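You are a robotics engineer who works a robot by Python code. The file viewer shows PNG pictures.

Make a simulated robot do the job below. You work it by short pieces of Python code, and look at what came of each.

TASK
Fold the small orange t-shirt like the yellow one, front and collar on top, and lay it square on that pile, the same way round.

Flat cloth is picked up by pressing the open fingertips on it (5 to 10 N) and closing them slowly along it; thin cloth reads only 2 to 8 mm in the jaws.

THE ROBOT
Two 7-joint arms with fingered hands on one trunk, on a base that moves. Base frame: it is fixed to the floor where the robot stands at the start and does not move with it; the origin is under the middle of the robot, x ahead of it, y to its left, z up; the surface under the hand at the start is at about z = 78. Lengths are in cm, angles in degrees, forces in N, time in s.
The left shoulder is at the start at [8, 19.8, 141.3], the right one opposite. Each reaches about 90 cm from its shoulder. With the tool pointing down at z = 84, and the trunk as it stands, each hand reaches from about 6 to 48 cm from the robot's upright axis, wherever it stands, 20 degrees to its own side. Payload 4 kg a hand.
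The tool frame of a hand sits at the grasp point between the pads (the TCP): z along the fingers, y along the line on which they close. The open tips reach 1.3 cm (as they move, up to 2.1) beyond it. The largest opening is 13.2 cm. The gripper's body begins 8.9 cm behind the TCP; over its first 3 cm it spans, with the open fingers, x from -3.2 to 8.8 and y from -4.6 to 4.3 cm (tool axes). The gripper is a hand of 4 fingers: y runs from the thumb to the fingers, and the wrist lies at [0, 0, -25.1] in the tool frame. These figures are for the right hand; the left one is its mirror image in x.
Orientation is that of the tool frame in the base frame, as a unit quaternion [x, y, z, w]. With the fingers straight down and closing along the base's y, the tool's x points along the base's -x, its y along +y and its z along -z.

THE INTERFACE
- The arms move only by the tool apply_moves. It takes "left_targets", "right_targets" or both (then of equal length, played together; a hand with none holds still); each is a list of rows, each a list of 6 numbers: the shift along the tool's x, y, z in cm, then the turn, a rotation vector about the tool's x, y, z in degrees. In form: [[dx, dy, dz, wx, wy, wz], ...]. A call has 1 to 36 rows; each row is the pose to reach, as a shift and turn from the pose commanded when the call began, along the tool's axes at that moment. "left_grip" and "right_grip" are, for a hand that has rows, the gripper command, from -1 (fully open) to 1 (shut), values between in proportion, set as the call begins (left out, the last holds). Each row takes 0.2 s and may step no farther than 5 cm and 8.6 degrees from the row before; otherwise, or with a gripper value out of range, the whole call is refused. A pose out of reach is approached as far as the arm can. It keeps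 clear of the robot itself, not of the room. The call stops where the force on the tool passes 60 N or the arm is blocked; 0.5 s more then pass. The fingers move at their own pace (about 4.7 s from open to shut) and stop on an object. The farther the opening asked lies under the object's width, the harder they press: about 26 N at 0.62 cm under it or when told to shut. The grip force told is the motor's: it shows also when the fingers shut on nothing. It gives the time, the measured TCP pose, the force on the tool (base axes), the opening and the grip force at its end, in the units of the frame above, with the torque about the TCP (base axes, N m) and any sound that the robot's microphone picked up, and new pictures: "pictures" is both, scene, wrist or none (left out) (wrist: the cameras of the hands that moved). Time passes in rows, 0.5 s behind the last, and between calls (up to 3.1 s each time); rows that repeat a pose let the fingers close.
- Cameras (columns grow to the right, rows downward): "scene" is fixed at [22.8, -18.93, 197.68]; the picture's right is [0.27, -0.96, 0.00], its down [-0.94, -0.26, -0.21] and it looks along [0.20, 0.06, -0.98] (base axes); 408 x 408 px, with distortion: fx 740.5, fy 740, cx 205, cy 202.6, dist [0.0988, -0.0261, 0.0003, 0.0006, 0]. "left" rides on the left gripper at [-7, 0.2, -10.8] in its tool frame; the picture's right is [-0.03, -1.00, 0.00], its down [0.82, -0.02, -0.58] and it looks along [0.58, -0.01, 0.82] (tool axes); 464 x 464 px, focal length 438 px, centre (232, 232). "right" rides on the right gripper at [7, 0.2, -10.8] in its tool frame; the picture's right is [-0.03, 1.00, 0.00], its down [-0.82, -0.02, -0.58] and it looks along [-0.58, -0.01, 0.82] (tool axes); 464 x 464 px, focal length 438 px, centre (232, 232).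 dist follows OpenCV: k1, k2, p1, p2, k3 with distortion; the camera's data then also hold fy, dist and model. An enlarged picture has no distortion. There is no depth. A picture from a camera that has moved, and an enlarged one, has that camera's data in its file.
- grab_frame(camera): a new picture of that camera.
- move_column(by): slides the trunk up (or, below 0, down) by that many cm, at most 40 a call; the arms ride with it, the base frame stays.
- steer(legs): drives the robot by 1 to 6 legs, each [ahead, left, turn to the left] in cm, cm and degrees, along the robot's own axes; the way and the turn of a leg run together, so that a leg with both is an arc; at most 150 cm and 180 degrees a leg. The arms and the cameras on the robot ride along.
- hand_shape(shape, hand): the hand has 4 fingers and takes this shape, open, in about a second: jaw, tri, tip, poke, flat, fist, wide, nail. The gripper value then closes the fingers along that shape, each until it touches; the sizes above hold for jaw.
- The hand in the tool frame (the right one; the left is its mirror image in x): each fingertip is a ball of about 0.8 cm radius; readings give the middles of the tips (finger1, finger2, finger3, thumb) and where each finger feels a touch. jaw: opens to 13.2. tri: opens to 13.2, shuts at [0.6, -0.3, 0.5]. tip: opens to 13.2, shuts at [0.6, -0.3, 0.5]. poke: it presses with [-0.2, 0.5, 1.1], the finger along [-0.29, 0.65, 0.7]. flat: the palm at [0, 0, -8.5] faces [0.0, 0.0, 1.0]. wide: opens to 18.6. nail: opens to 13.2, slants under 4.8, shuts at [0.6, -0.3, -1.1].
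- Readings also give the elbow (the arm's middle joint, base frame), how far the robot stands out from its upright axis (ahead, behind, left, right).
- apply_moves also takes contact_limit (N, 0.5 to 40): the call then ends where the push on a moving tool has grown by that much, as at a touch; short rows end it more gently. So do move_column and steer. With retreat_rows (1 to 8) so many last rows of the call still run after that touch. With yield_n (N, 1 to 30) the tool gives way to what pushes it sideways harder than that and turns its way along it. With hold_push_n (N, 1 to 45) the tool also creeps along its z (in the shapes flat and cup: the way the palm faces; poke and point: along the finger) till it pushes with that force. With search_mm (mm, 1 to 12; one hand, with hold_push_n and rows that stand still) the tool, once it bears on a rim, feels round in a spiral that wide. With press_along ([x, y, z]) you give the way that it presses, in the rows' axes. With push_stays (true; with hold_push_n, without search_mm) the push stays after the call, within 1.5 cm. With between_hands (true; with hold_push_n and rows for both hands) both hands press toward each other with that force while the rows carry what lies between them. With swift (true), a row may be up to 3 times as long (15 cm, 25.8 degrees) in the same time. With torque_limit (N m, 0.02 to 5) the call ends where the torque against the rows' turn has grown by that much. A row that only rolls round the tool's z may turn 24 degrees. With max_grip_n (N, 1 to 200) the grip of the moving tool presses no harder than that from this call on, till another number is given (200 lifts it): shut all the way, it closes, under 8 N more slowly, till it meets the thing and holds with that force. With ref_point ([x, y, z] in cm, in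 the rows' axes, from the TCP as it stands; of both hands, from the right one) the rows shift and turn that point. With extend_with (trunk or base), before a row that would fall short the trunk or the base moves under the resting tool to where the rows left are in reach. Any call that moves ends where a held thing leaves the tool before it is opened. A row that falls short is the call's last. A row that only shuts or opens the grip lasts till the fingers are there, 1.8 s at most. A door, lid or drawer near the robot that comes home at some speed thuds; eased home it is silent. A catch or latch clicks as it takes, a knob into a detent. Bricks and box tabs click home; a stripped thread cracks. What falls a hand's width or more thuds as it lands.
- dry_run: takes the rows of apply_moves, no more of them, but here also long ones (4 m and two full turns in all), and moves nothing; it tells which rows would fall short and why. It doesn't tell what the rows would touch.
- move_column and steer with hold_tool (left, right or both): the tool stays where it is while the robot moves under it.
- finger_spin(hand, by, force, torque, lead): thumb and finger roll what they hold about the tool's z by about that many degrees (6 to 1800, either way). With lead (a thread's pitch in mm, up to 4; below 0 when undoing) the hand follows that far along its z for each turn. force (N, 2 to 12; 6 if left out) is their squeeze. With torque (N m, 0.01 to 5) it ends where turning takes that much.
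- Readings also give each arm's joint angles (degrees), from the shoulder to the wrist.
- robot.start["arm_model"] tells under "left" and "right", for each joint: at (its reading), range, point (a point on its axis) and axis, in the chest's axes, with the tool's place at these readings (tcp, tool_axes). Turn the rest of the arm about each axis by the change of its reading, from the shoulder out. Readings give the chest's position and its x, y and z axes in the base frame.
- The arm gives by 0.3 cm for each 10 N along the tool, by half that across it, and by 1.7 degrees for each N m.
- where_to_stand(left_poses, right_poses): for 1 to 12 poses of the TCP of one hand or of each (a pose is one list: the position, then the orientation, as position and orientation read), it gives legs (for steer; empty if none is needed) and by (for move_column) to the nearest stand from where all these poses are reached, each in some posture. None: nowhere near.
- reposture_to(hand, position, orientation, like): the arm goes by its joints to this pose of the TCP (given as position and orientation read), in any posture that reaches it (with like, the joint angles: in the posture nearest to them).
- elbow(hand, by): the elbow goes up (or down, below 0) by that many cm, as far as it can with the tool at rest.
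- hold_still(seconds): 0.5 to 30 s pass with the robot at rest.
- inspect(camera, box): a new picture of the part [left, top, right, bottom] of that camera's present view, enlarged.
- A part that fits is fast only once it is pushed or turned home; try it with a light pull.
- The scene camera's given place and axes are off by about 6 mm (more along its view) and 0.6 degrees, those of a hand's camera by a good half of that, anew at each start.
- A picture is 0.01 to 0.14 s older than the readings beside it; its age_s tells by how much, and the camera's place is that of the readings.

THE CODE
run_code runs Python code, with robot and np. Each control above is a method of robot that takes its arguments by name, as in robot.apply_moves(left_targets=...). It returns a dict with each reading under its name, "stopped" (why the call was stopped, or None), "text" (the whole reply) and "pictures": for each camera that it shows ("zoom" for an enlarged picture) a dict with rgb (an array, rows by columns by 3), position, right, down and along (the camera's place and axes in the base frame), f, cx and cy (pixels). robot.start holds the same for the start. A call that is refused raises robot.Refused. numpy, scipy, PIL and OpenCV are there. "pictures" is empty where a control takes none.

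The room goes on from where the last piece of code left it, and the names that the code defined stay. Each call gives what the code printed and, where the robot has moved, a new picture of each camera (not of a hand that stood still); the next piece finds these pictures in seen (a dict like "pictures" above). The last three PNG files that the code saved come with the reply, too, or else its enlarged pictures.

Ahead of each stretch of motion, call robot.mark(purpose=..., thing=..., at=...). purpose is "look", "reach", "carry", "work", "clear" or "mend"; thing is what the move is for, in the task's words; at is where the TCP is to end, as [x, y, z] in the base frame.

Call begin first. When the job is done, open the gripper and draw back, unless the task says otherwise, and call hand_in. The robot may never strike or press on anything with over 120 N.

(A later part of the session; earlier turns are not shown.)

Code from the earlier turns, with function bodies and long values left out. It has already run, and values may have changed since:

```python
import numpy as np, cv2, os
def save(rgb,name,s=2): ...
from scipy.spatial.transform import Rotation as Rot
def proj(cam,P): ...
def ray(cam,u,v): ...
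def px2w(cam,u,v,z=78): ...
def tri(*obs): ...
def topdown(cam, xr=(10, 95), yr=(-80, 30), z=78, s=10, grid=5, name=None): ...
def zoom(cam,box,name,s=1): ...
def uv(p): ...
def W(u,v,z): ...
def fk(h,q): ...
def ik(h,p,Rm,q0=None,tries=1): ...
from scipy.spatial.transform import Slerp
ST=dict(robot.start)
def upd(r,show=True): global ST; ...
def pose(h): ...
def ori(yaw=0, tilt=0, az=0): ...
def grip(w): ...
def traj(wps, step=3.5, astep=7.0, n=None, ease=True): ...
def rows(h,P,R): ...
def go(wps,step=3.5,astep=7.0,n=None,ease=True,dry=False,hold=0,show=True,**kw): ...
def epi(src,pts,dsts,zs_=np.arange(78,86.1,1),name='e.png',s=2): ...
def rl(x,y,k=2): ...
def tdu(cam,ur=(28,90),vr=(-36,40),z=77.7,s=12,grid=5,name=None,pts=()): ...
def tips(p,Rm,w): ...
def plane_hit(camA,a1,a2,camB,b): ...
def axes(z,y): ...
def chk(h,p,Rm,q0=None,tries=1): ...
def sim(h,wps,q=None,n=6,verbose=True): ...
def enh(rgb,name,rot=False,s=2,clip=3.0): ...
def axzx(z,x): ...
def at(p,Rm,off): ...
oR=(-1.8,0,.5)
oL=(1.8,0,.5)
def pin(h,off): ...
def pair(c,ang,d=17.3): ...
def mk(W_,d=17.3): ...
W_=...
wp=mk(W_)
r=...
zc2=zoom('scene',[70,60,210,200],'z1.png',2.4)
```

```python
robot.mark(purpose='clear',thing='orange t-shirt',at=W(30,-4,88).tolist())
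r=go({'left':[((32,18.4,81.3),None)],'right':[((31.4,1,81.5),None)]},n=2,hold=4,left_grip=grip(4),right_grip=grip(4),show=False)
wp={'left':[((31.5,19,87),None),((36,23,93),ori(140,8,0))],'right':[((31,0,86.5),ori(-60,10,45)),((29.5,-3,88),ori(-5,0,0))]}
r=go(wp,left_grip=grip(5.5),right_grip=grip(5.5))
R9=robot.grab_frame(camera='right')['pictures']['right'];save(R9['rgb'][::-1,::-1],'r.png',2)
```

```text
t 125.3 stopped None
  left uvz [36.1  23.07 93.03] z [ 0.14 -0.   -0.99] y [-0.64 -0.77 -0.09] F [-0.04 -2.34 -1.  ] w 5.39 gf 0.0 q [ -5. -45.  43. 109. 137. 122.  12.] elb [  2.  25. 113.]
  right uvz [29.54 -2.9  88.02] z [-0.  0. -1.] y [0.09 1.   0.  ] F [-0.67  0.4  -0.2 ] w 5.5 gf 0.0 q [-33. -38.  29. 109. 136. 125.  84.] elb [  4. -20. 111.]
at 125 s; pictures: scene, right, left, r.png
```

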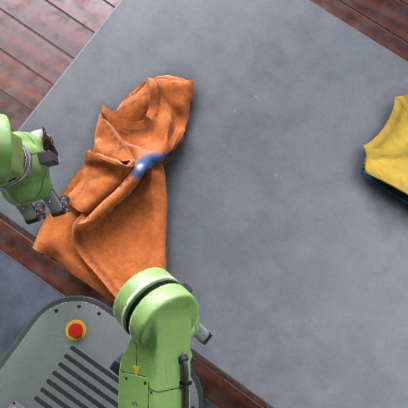

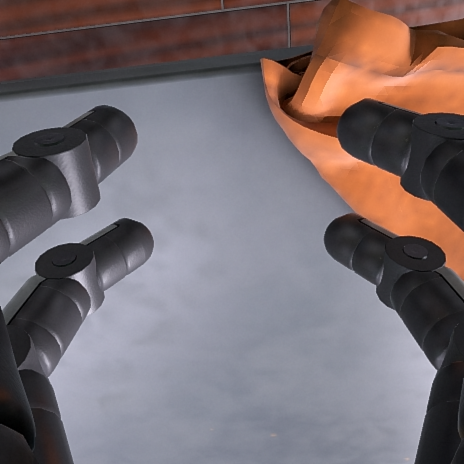

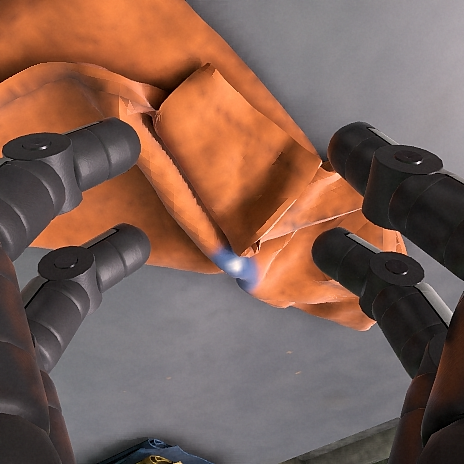

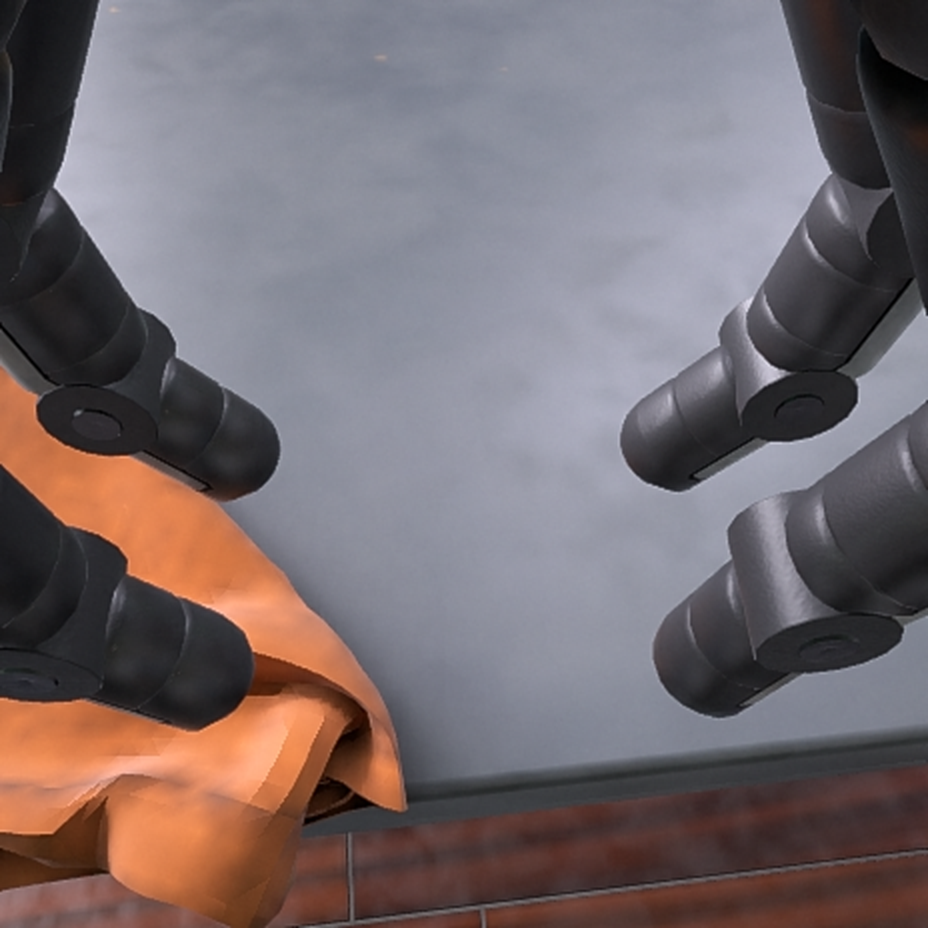

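```python
def sim(h,wps,q=None,n=6,chest=None,p0=None,r0=None):
    C=np.array(ST['chest axes']).T;c=np.array(ST['chest position']) if chest is None else W(*chest)
    if p0 is None:
        p0,r0=pose(h);p0=uv(p0)
    q=np.array(ST[h+'_joint angles']) if q is None else q
    out=[]
    for p,r in wps:
        p=np.array(p,float);sl=Slerp([0,1],Rot.concatenate([r0,r]));em=0
        for t in np.arange(1,n+1)/n:
            q,e=ik(h,C.T@(W(*(p0+(p-p0)*t))-c),C.T@sl(t).as_matrix(),q);em=max(em,e)
        pts=np.array([uv(C@x+c) for x in fk(h,q)[2]])
        print(h,p.round(1),'maxerr %.1f end %.1f'%(em,e),'q',q.round(0),'elbow',pts[3].round(),'wrist',pts[5].round());p0,r0=p,r
    return q
print(uv(ST['chest position']))
for a in [(100,0),(100,85),(300,0),(300,50)]:
    print(a,[uv(px2w(R9,*a,z)).round(1) for z in (0,25,74)])
ch=(3.6,13,128)
sim('right',[((50,8,92),ori(70)),((63,19,88),ori(123)),((63,19,79.5),ori(123)),((66,8,100),ori(110,30,15)),((72,-1,121),ori(90,62,10)),((66,-1,104),ori(90,38,8)),((52,-1,88),ori(90,22,5)),((34,-1,81),ori(90,20,5))],chest=ch)
sim('left',[((47,25,88),ori(200)),((47,25,79.5),ori(200)),((56,24,100),ori(150,35,0)),((72,19,121),ori(90,62,-5)),((66,19,104),ori(90,38,-5)),((52,19,88),ori(90,22,-5)),((34,19,81),ori(90,20,-5))],chest=ch)
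```

```text
[  3.49   4.88 141.54]
(100, 0) [array([ 32.3, -29.8,   0. ]), array([ 29.8, -22.8,  25. ]), array([25. , -9.1, 74. ])]
(100, 85) [array([ 48.8, -34.6,   0. ]), array([ 42.2, -26.4,  25. ]), array([ 29.1, -10.3,  74. ])]
(300, 0) [array([36.7, 10.1,  0. ]), array([33.1,  7. , 25. ]), array([26.1,  0.9, 74. ])]
(300, 50) [array([46.3,  9.9,  0. ]), array([40.3,  6.9, 25. ]), array([28.5,  0.9, 74. ])]
right [50.  8. 92.] maxerr 0.0 end 0.0 q [-20. -20.  89.  42. 123. 144. -16.] elbow [ 22.  -3. 110.] wrist [ 50.   8. 117.]
right [63. 19. 88.] maxerr 0.0 end 0.0 q [-26.  34.  43.  17. 141. 117. -46.] elbow [ 36.   5. 114.] wrist [ 63.  19. 113.]
right [63.  19.  79.5] maxerr 0.0 end 0.0 q [-26.  39.  27.  18. 149. 101. -38.] elbow [ 36.   6. 111.] wrist [ 63.  19. 105.]
right [ 66.   8. 100.] maxerr 0.0 end 0.0 q [-14.  -2.  70.  56. 142. 114. -43.] elbow [ 27.  -2. 108.] wrist [ 54.   5. 122.]
right [ 72.  -1. 121.] maxerr 0.0 end 0.0 q [ -2.   3.  71.  71. 156. 100. -25.] elbow [ 30.  -6. 110.] wrist [ 50.  -5. 133.]
right [ 66.  -1. 104.] maxerr 0.0 end 0.0 q [ -4. -10.  73.  68. 145. 113. -31.] elbow [ 25.  -5. 107.] wrist [ 51.  -3. 124.]
right [52. -1. 88.] maxerr 0.0 end 0.0 q [ -8. -36.  68.  82. 142. 112. -28.] elbow [ 14.  -6. 102.] wrist [ 43.  -2. 111.]
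right [34. -1. 81.] maxerr 0.0 end 0.0 q [-19. -64.  48. 114. 146.  95.  -9.] elbow [ -4. -12. 104.] wrist [ 25.  -2. 105.]
left [47. 25. 88.] maxerr 0.0 end 0.0 q [-13. -22.  64.  75. 109. 160.  52.] elbow [ 19.  31. 102.] wrist [ 47.  25. 113.]
left [47.  25.  79.5] maxerr 0.0 end 0.0 q [-13. -14.  40.  82. 126. 140.  69.] elbow [18. 32. 98.] wrist [ 47.  25. 105.]
left [ 56.  24. 100.] maxerr 0.0 end 0.0 q [-17. -20.  59.  97. 126. 127.  27.] elbow [ 19.  31. 101.] wrist [ 42.  24. 121.]
left [ 72.  19. 121.] maxerr 0.0 end 0.0 q [-18.  11.  61.  74. 138. 102. -20.] elbow [ 31.  27. 110.] wrist [ 50.  21. 133.]
left [ 66.  19. 104.] maxerr 0.0 end 0.0 q [-18.  -1.  61.  71. 133. 116. -24.] elbow [ 27.  28. 106.] wrist [ 51.  20. 124.]
left [52. 19. 88.] maxerr 0.0 end 0.0 q [-23. -25.  58.  84. 134. 118. -19.] elbow [ 16.  31. 101.] wrist [ 43.  20. 111.]
left [34. 19. 81.] maxerr 0.0 end 0.0 q [-43. -51.  46. 110. 134. 107.   7.] elbow [  3.  40. 100.] wrist [ 25.  20. 105.]
at 125 s; pictures: none, as the robot has not moved
```

```python
robot.mark(purpose='reach',thing='orange t-shirt',at=W(61,15,91).tolist())
wp={'left':[((41,21,100),ori(170,10,-30)),((45,19,103),ori(200,10,-64))],'right':[((42,0,99),ori(55,5,30)),((58,3,104),ori(118,8,30))]}
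r=go(wp,dry=True)
if 'every row' in r['text']:
    r=go(wp,step=4,astep=7.5,show=False)
    r=upd(robot.steer(legs=[[0.3,8,-0.6]]),False)
    r=upd(robot.move_column(by=-13))
    print(uv(ST['chest position']),ST['robot x, y, heading'])
    La=robot.grab_frame(camera='left')['pictures']['left'];save(La['rgb'][::-1,::-1],'l.png',2)
    Ra=robot.grab_frame(camera='right')['pictures']['right'];save(Ra['rgb'][::-1,::-1],'r.png',2)
```

```text
21 rows: every row is in reach
left fingertips at the last pose, as now bent (base frame): [[46.9, -0.2, 103.1], [50.5, -0.1, 103.1], [50.4, 6.8, 101.9], [46.8, 6.7, 101.8]]
right fingertips at the last pose, as now bent (base frame): [[52.7, -18.4, 103.0], [52.1, -14.8, 103.0], [58.9, -13.8, 104.0], [59.5, -17.3, 104.0]]
t 134.1 stopped None
  left uvz [45.38 26.56 89.97] z [ 0.07 -0.16 -0.99] y [ 0.33 -0.93  0.17] F [-1.8 -0.3 -0.1] w 5.39 gf 0.1 q [ -4. -29.  60.  90. 122. 157.  50.] elb [ 15.  32. 102.]
  right uvz [58.11 10.41 91.04] z [ 0.12  0.07 -0.99] y [-0.88 -0.45 -0.14] F [-0.19  0.25  1.  ] w 5.5 gf 0.0 q [-20.   2.  57.  56. 130. 136. -58.] elb [ 27.  -1. 106.]
[  3.9   12.99 129.06] [7.48, 11.07, -19.0]
at 134 s; pictures: scene, right, left, l.png, r.png
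```

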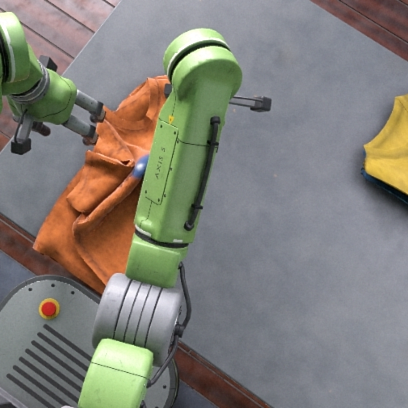

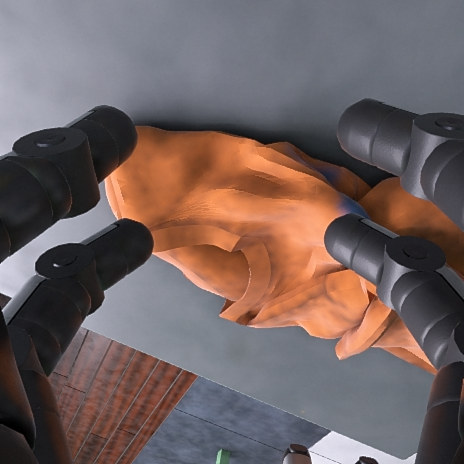

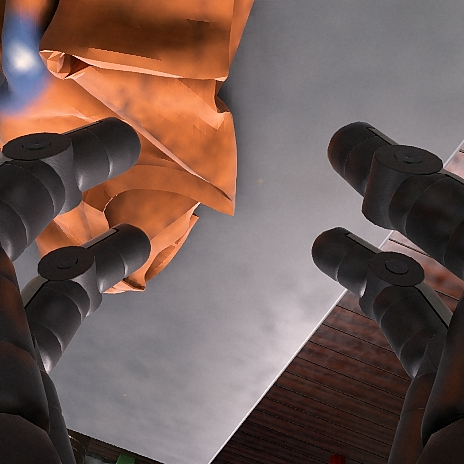

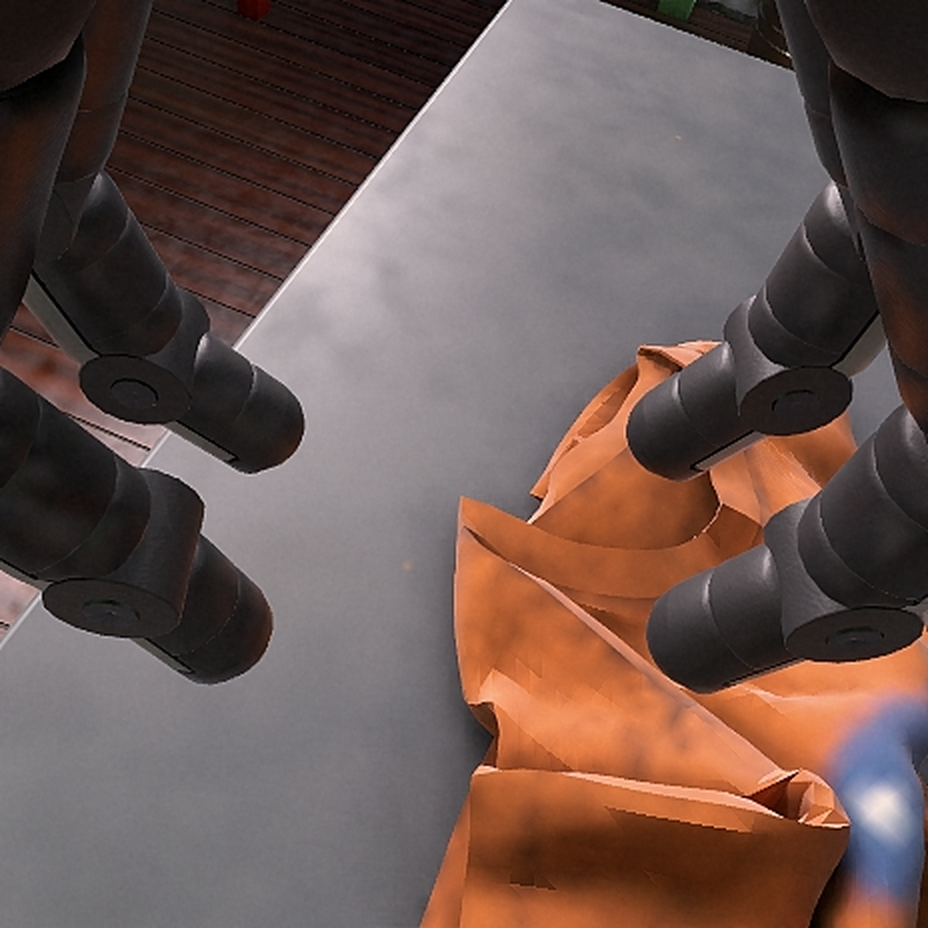

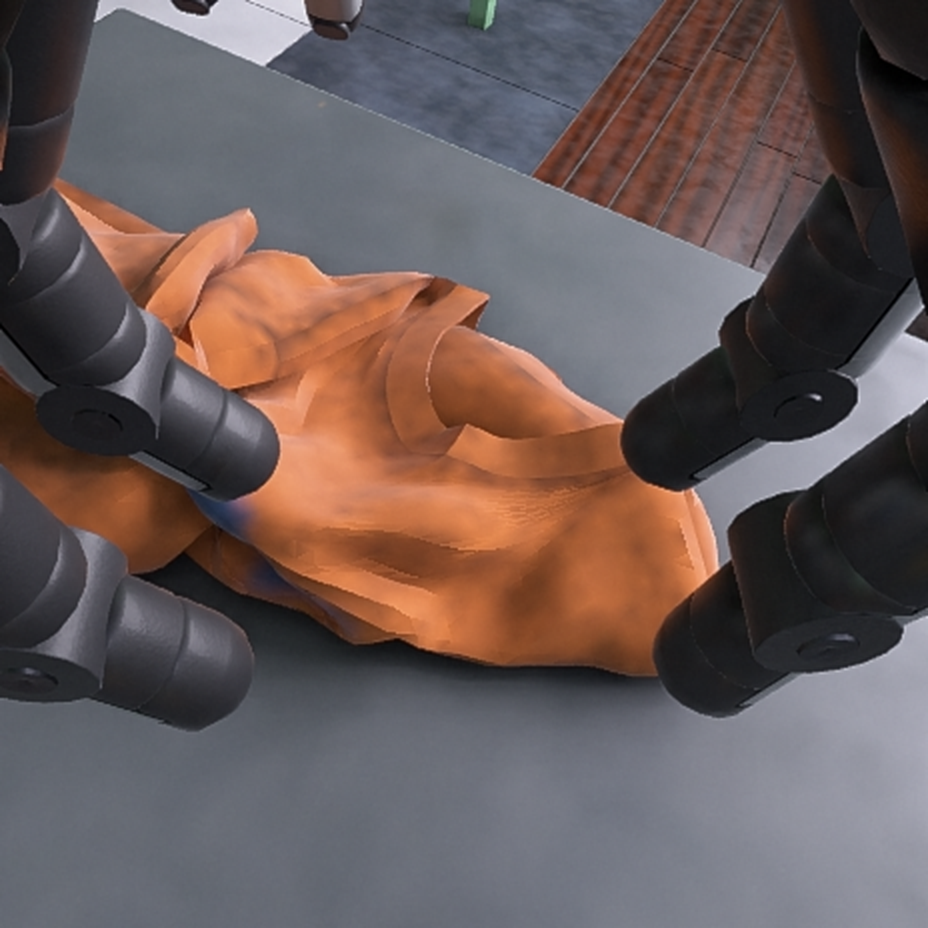

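```python
k=2.4
def t3(nm,s,l=None,rr=None):
    o=[(zc2,s[0]/k,s[1]/k)]
    if l:o.append((La,*rl(*l)))
    if rr:o.append((Ra,*rl(*rr)))
    p,e=tri(*o);print(nm,uv(p),e);return uv(p)
t3('near collar tip',(233,318),(461,497),(488,297))
t3('near collar base',(219,362),(464,527),(433,277))
t3('near sh',(173,570),(470,700),(305,258))
t3('Z tip',(108,637),(473,772),(247,210))
t3('Z inner',(418,692),(800,770))
t3('far collar tip',(541,123),(640,346))
t3('collar V',(528,387),(719,505),(462,426))
t3('eye',(485,742),(882,812))
t3('far corner',(863,143),None,(660,675))
zl=zoom('left',[130,20,290,180],'z1.png',2);save(zl['rgb'][::-1,::-1],'z1.png',2)
zl2=zoom('left',[100,190,230,320],'z2.png',2);save(zl2['rgb'][::-1,::-1],'z2.png',2)
```

```text
near collar tip [52.9  27.49 78.89] [0.16, 0.23, 0.26]
near collar base [51.31 26.76 79.75] [0.31, 0.39, 0.69]
near sh [46.76 24.82 79.6 ] [0.05, 0.37, 0.42]
Z tip [44.53 24.44 81.07] [0.29, 0.34, 0.38]
Z inner [47.33 17.73 82.35] [0.15, 0.15]
far collar tip [60.73 24.08 80.3 ] [0.07, 0.07]
collar V [55.15 20.26 80.38] [0.14, 0.29, 0.33]
eye [47.25 15.78 82.26] [0.13, 0.13]
far corner [64.76 17.67 76.88] [1.03, 1.03]
at 134 s; pictures: z1.png, z2.png
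```

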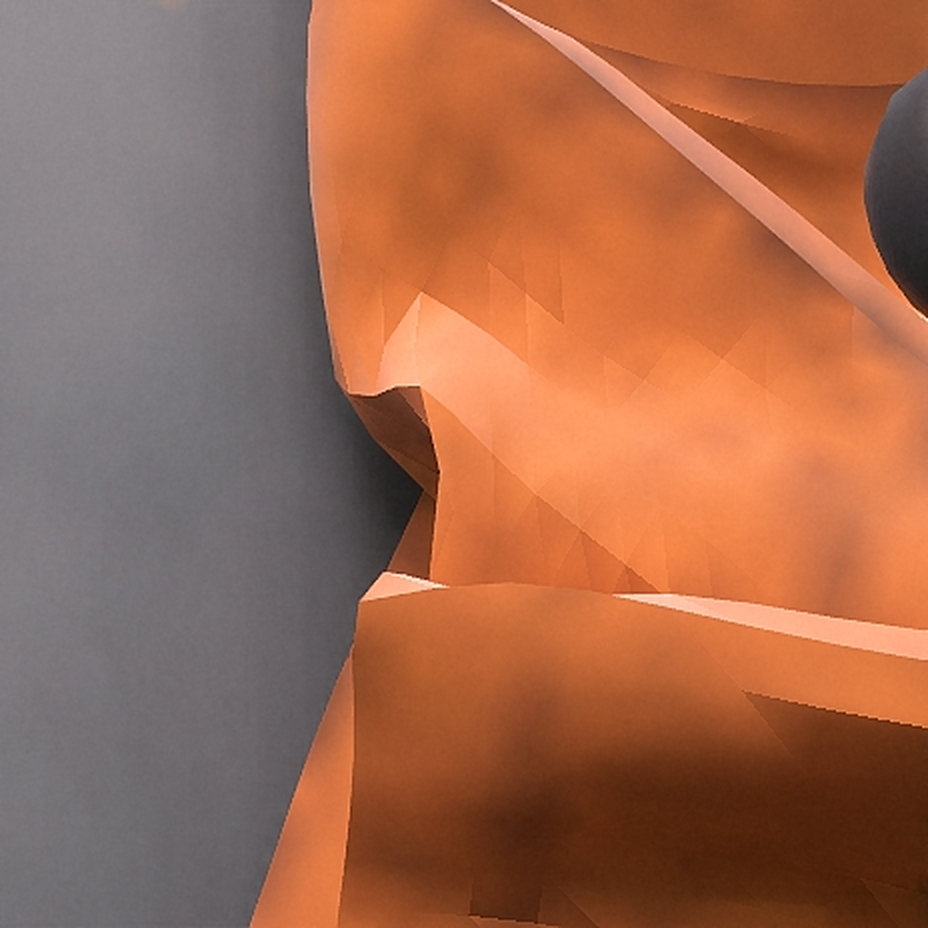

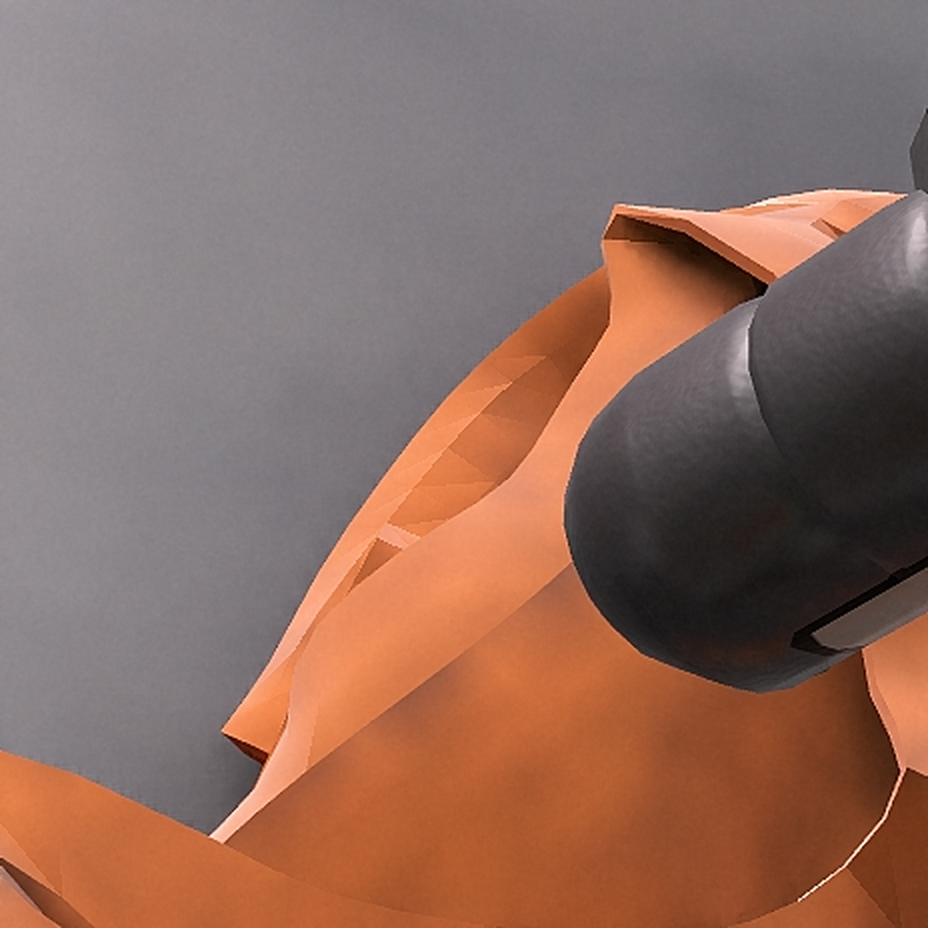

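```python
def touch(h,p,Rm=None,zlow=77.3,lim=6,**kw):
    return go({h:[((p[0],p[1],zlow),Rm)]},step=0.5,ease=False,contact_limit=lim,**kw)
def shut(hs,push=7,n=8,**kw):
    a={}
    for h in hs: a[h+'_targets']=[[0]*6]*n;a[h+'_grip']=1
    r=upd(robot.apply_moves(**a,hold_push_n=push,**kw))
    for h in hs:
        t=np.array(r[h+'_fingertips']);print(h,'gaps',np.round([t[0,1]-t[3,1],t[1,1]-t[2,1]],2))
    return r
def wz(h,box=(130,80,350,300),name='z1.png'):
    z=zoom(h,box,name,2);save(z['rgb'][::-1,::-1],name,2);return z
robot.mark(purpose='reach',thing='orange t-shirt',at=W(48.8,24.6,79.4).tolist())
r=go({'left':[((48.4,25.0,85),ori(203,7,-67)),((48.8,24.6,81.8),None)]},step=2.5,show=False)
r=touch('left',(48.8,24.6))
z=wz('left',(90,60,390,360))
```

```text
t 137.9 stopped stopped in row 6 (left hand): the force on the tool changed by as much as was asked; the commanded pose now lies on the row's line, as far along as the tool got
  left uvz [48.77 24.71 79.88] z [ 0.05 -0.11 -0.99] y [ 0.39 -0.91  0.12] F [-1.38 -1.22 -1.7 ] w 5.43 gf 0.2 q [ -8. -14.  38.  84. 138. 132.  75.] elb [18. 32. 99.]
  right uvz [58.13 10.42 90.98] z [ 0.12  0.07 -0.99] y [-0.88 -0.45 -0.14] F [-0.47 -0.16  0.1 ] w 5.5 gf 0.0 q [-20.   2.  57.  56. 130. 136. -58.] elb [ 27.  -1. 106.]
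STOP stopped in row 6 (left hand): the force on the tool changed by as much as was asked; the commanded pose now lies on the row's line, as far along as the tool got
at 138 s; pictures: scene, left, z1.png
```

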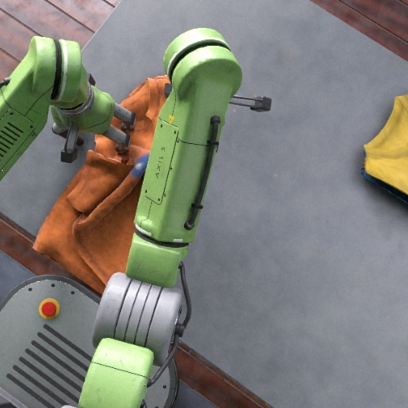

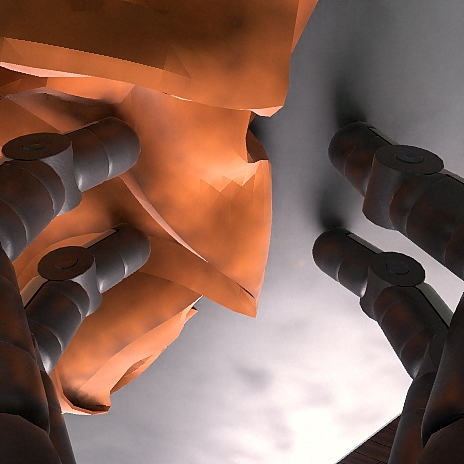

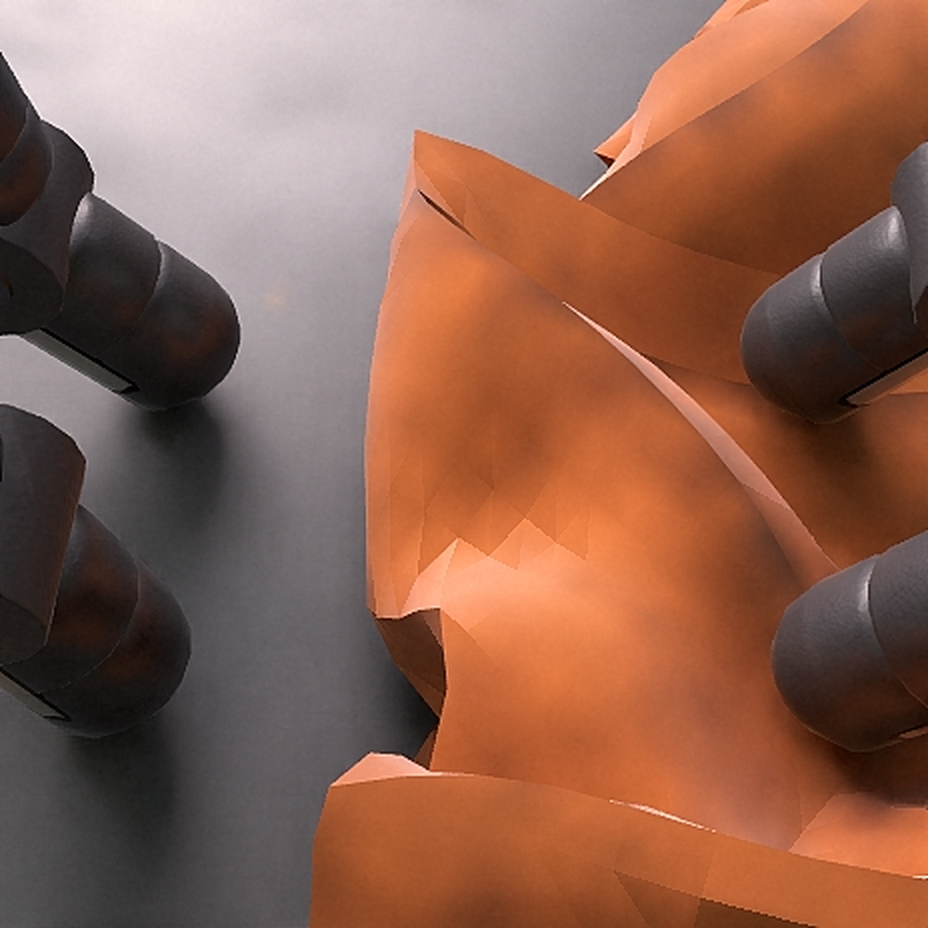

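```python
r=shut(['left'],7,10)
z=wz('left',(90,60,390,360))
```

```text
t 142.6 stopped None
  left uvz [48.84 24.62 79.58] z [ 0.05 -0.12 -0.99] y [ 0.39 -0.91  0.13] F [-2.83 -1.93  8.4 ] w 0.0 gf 26.2 q [ -8. -14.  37.  84. 139. 131.  75.] elb [18. 32. 99.]
  right uvz [58.06 10.41 91.03] z [ 0.12  0.07 -0.99] y [-0.88 -0.45 -0.14] F [-0.32 -0.    0.1 ] w 5.5 gf 0.1 q [-20.   2.  57.  56. 130. 136. -58.] elb [ 27.  -1. 106.]
left gaps [1.74 1.63]
at 143 s; pictures: scene, left, z1.png
```

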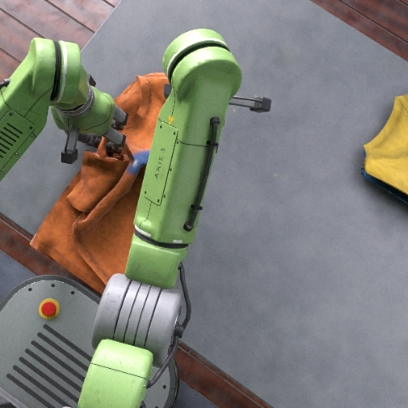

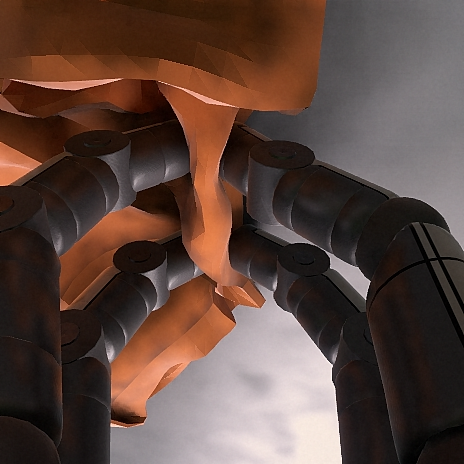

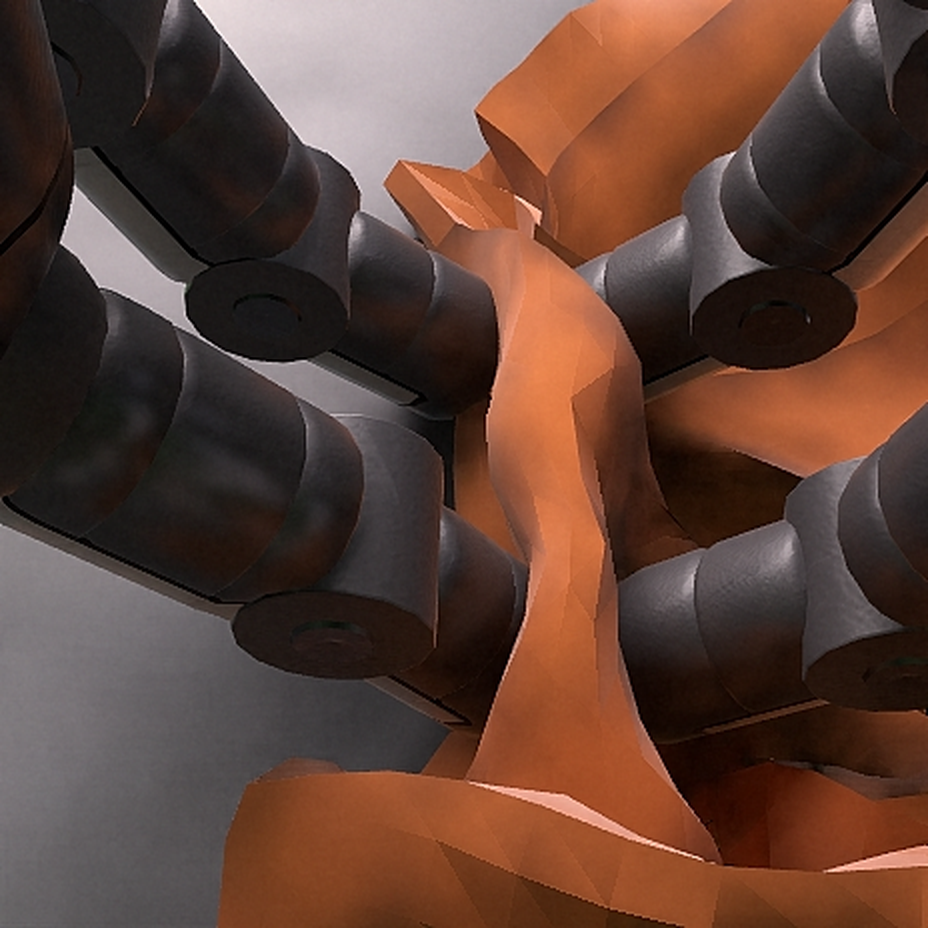

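```python
robot.mark(purpose='reach',thing='orange t-shirt',at=W(62.4,20,79.6).tolist())
wp={'right':[((61.5,16,88),ori(122,5,30)),((62.4,19.6,84.5),ori(123,4,-147))]}
r=go(wp,dry=True)
if 'every row' in r['text']:
    r=go(wp,step=2.5)
    Rb=robot.grab_frame(camera='right')['pictures']['right'];save(Rb['rgb'][::-1,::-1],'r.png',2)
    tdu(Rb,(54,72),(12,30),z=79.3,s=45,grid=1,name='t1.png',pts=tips((62.4,19.6,79),ori(123),5.5))
```

```text
5 rows: every row is in reach
right fingertips at the last pose, as now bent (base frame): [[62.4, -4.4, 84.3], [61.6, -0.9, 84.3], [68.3, 0.8, 83.8], [69.2, -2.7, 83.8]]
t 144.7 stopped None
  left uvz [48.84 24.63 79.58] z [ 0.05 -0.12 -0.99] y [ 0.39 -0.91  0.13] F [-2.22 -2.14  7.8 ] w 0.0 gf 25.7 q [ -8. -14.  37.  84. 139. 131.  75.] elb [18. 32. 99.]
  right uvz [62.34 19.62 84.5 ] z [-0.06 -0.04 -1.  ] y [-0.84 -0.54  0.07] F [-0.13  0.38  0.3 ] w 5.5 gf 0.0 q [-28.  44.  20.  27. 141. 117. -45.] elb [ 37.   6. 113.]
at 145 s; pictures: scene, right, r.png, t1.png
```

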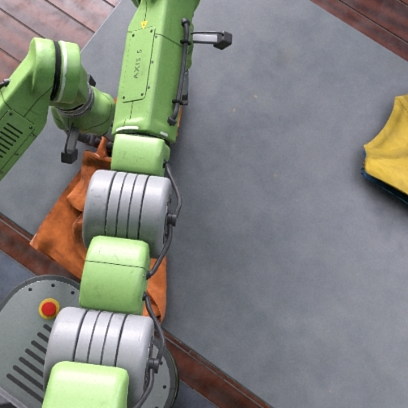

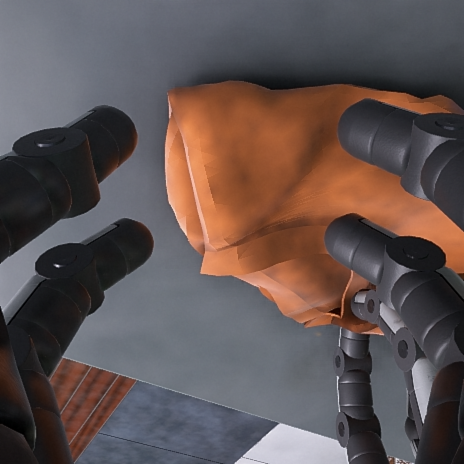

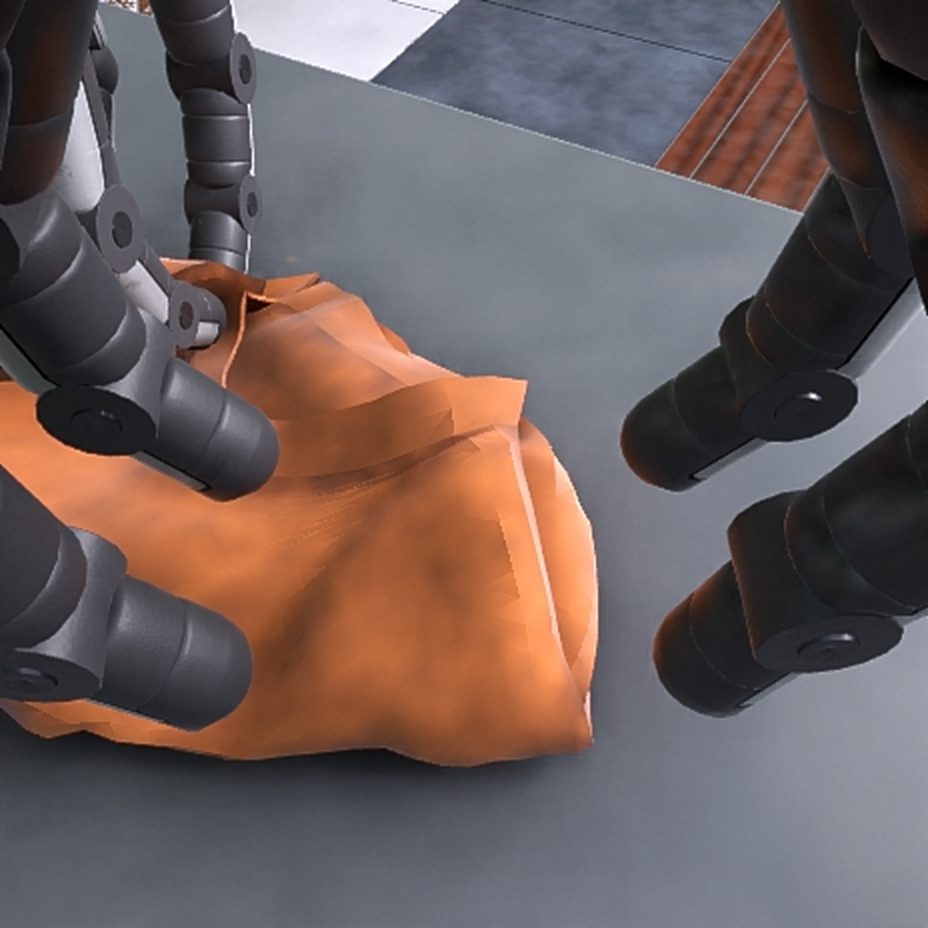

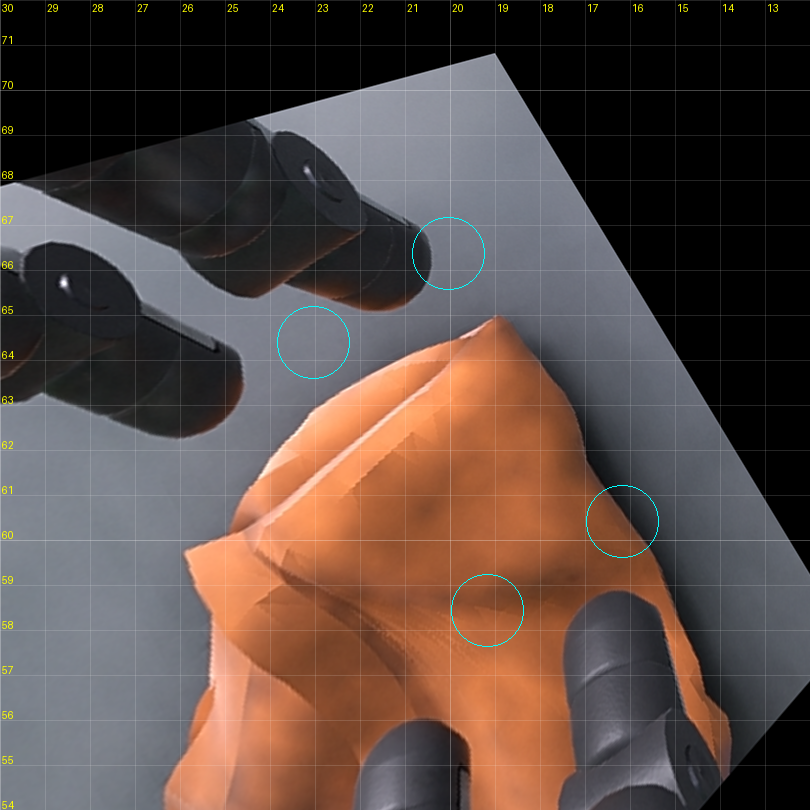

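```python
r=go({'right':[((61.9,20.4,82),ori(129,5,-141))]},step=1.5,show=False)
r=touch('right',(61.9,20.4))
z=wz('right',(90,60,390,360),'z1.png')
r=shut(['right'],7,10)
z=wz('right',(90,60,390,360),'z2.png')
```

```text
t 147.7 stopped stopped in row 7 (right hand): the force on the tool changed by as much as was asked; the commanded pose now lies on the row's line, as far along as the tool got
  left uvz [48.86 24.63 79.67] z [ 0.05 -0.12 -0.99] y [ 0.39 -0.91  0.13] F [-0.88 -0.83  1.7 ] w 0.0 gf 25.5 q [ -8. -14.  37.  85. 139. 131.  75.] elb [17. 32. 99.]
  right uvz [62.02 20.47 79.64] z [-0.07 -0.05 -1.  ] y [-0.78 -0.63  0.09] F [-0.01  0.63  2.4 ] w 5.52 gf 0.0 q [-29.  52.   6.  22. 147. 104. -42.] elb [ 38.   7. 113.]
STOP stopped in row 7 (right hand): the force on the tool changed by as much as was asked; the commanded pose now lies on the row's line, as far along as the tool got
t 152.7 stopped None
  left uvz [48.85 24.63 79.67] z [ 0.05 -0.12 -0.99] y [ 0.39 -0.91  0.13] F [-0.31 -0.64  1.6 ] w 0.0 gf 26.3 q [ -8. -14.  37.  85. 139. 131.  75.] elb [18. 32. 99.]
  right uvz [61.97 20.5  79.54] z [-0.07 -0.06 -1.  ] y [-0.77 -0.63  0.09] F [-0.96  1.26  7.2 ] w 0.0 gf 26.3 q [-29.  54.   5.  22. 147. 103. -42.] elb [ 38.   8. 113.]
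right gaps [1.55 1.83]
at 153 s; pictures: scene, right, z1.png, z2.png
```

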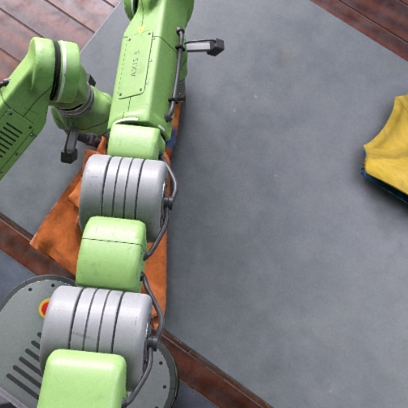

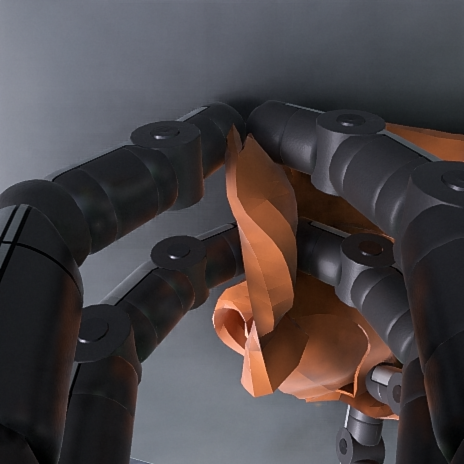

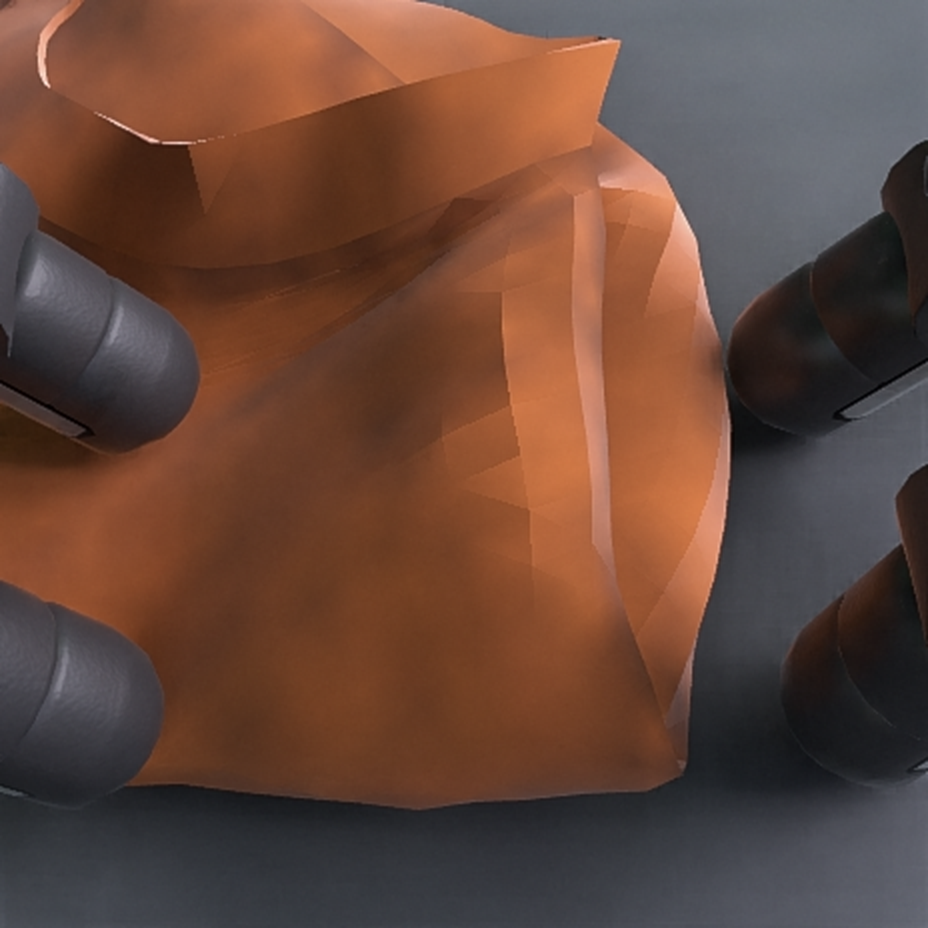

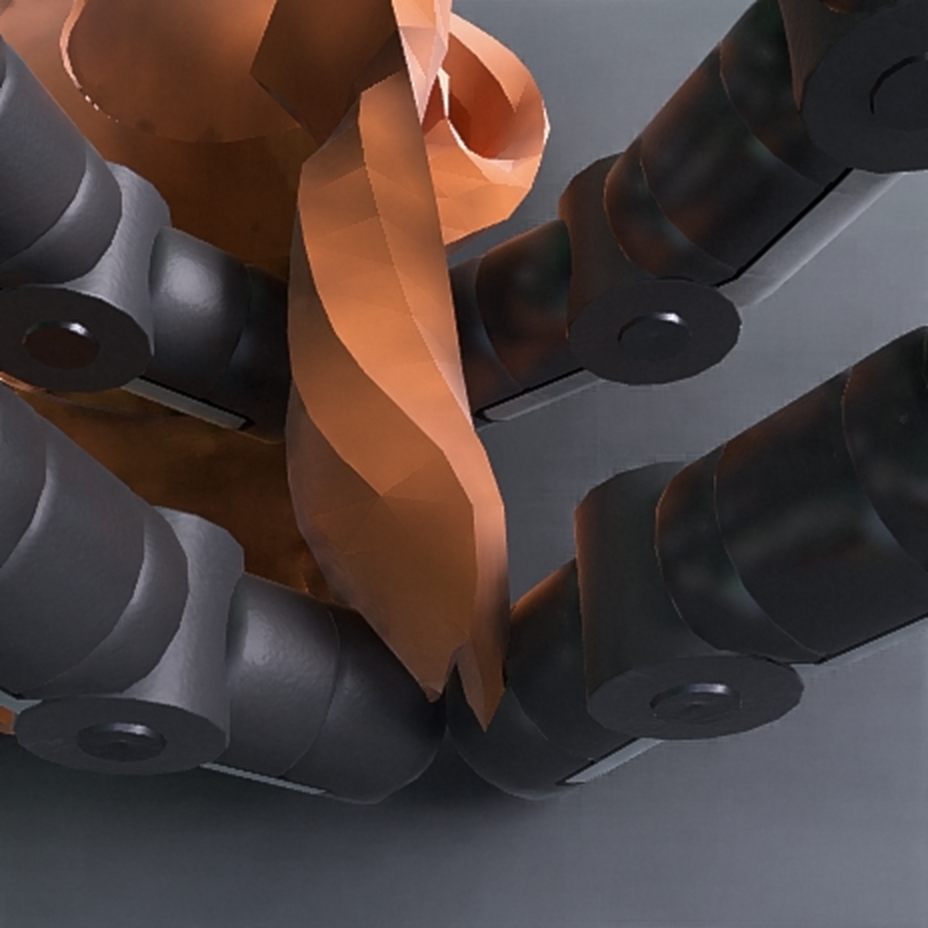

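```python
print(pin('left',oL),pin('right',oR),np.linalg.norm(pin('left',oL)-pin('right',oR)))
def mk2(W_):
    wp={'left':[],'right':[]}
    for c,a,d,ol,orr in W_:
        pl,pr=pair(c,a,d);wp['left'].append(at(pl,ori(*ol),oL));wp['right'].append(at(pr,ori(*orr),oR))
    return wp
wp=mk2([((56,22,88),58,11.6,(178,12,-40),(128,8,80)),
        ((60,15,104),22,12.3,(122,33,-15),(105,33,35)),
        ((66,9,123),0,12.5,(90,64,-13),(90,64,13))])
sim('left',wp['left']);sim('right',wp['right'])
r=go(wp,dry=True)
```

```text
[50.54 25.27 79.18] [60.8  21.87 79.04] 10.814354326002292
left [49.2 25.2 88.2] maxerr 0.0 end 0.0 q [ -7. -22.  53.  88. 132. 141.  44.] elbow [ 17.  32. 101.] wrist [ 45.  29. 113.]
left [ 56.7  22.2 103.7] maxerr 0.0 end 0.0 q [-13. -20.  69.  88. 133. 131.  -3.] elbow [ 21.  31. 105.] wrist [ 43.  26. 125.]
left [ 65.8  17.1 122.9] maxerr 0.0 end 0.0 q [-18.  -2.  68.  86. 141. 107. -18.] elbow [ 27.  28. 109.] wrist [ 44.  22. 134.]
right [62.  17.5 88.3] maxerr 0.0 end 0.0 q [-23.  25.  36.  44. 143. 126. -58.] elbow [ 33.   2. 109.] wrist [ 61.  14. 113.]
right [ 62.6   7.5 104.1] maxerr 0.0 end 0.0 q [ -9.   1.  56.  79. 146. 132. -47.] elbow [ 28.  -4. 106.] wrist [ 51.  -0. 125.]
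right [ 65.8   0.9 122.9] maxerr 0.0 end 0.0 q [ -4.   3.  57.  98. 149. 115. -29.] elbow [ 29.  -5. 107.] wrist [ 44.  -4. 134.]
22 rows: every row is in reach
left fingertips at the last pose, as now bent (base frame): [[68.1, -3.9, 120.7], [67.0, -7.2, 121.9], [67.6, -7.2, 123.2], [68.8, -4.0, 122.1]]
right fingertips at the last pose, as now bent (base frame): [[62.1, -22.1, 121.2], [62.1, -18.4, 121.2], [62.9, -18.9, 122.8], [62.7, -22.5, 122.5]]
at 153 s; pictures: scene
```

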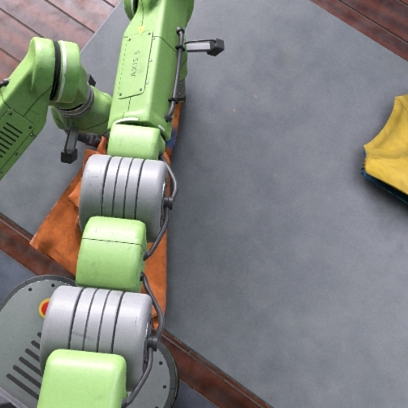

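```python
robot.mark(purpose='work',thing='orange t-shirt',at=W(66,9,123).tolist())
def gaps(r):
    for h in ('left','right'):
        t=np.array(r[h+'_fingertips']);print(h,'gaps',np.round([t[0,1]-t[3,1],t[1,1]-t[2,1]],2))
r=go(wp,step=2.5,astep=5.5);gaps(r)
zc=zoom('scene',[90,0,330,240],'z1.png',2.4)
```

```text
t 159.0 stopped None
  left uvz [ 65.89  17.02 122.7 ] z [ 0.87 -0.2  -0.45] y [-0.47 -0.12 -0.87] F [ 1.08 -4.07 -3.6 ] w 0.0 gf 26.1 q [-18.  -1.  67.  87. 140. 108. -19.] elb [ 27.  27. 109.]
  right uvz [ 65.69   0.76 122.63] z [ 0.88  0.2  -0.44] y [-0.47  0.12 -0.88] F [ 1.81 -0.96  0.8 ] w 0.0 gf 26.2 q [ -5.   2.  58.  98. 150. 115. -28.] elb [ 28.  -5. 107.]
left gaps [1.59 1.53]
right gaps [1.52 1.75]
at 159 s; pictures: scene, right, left, z1.png
```

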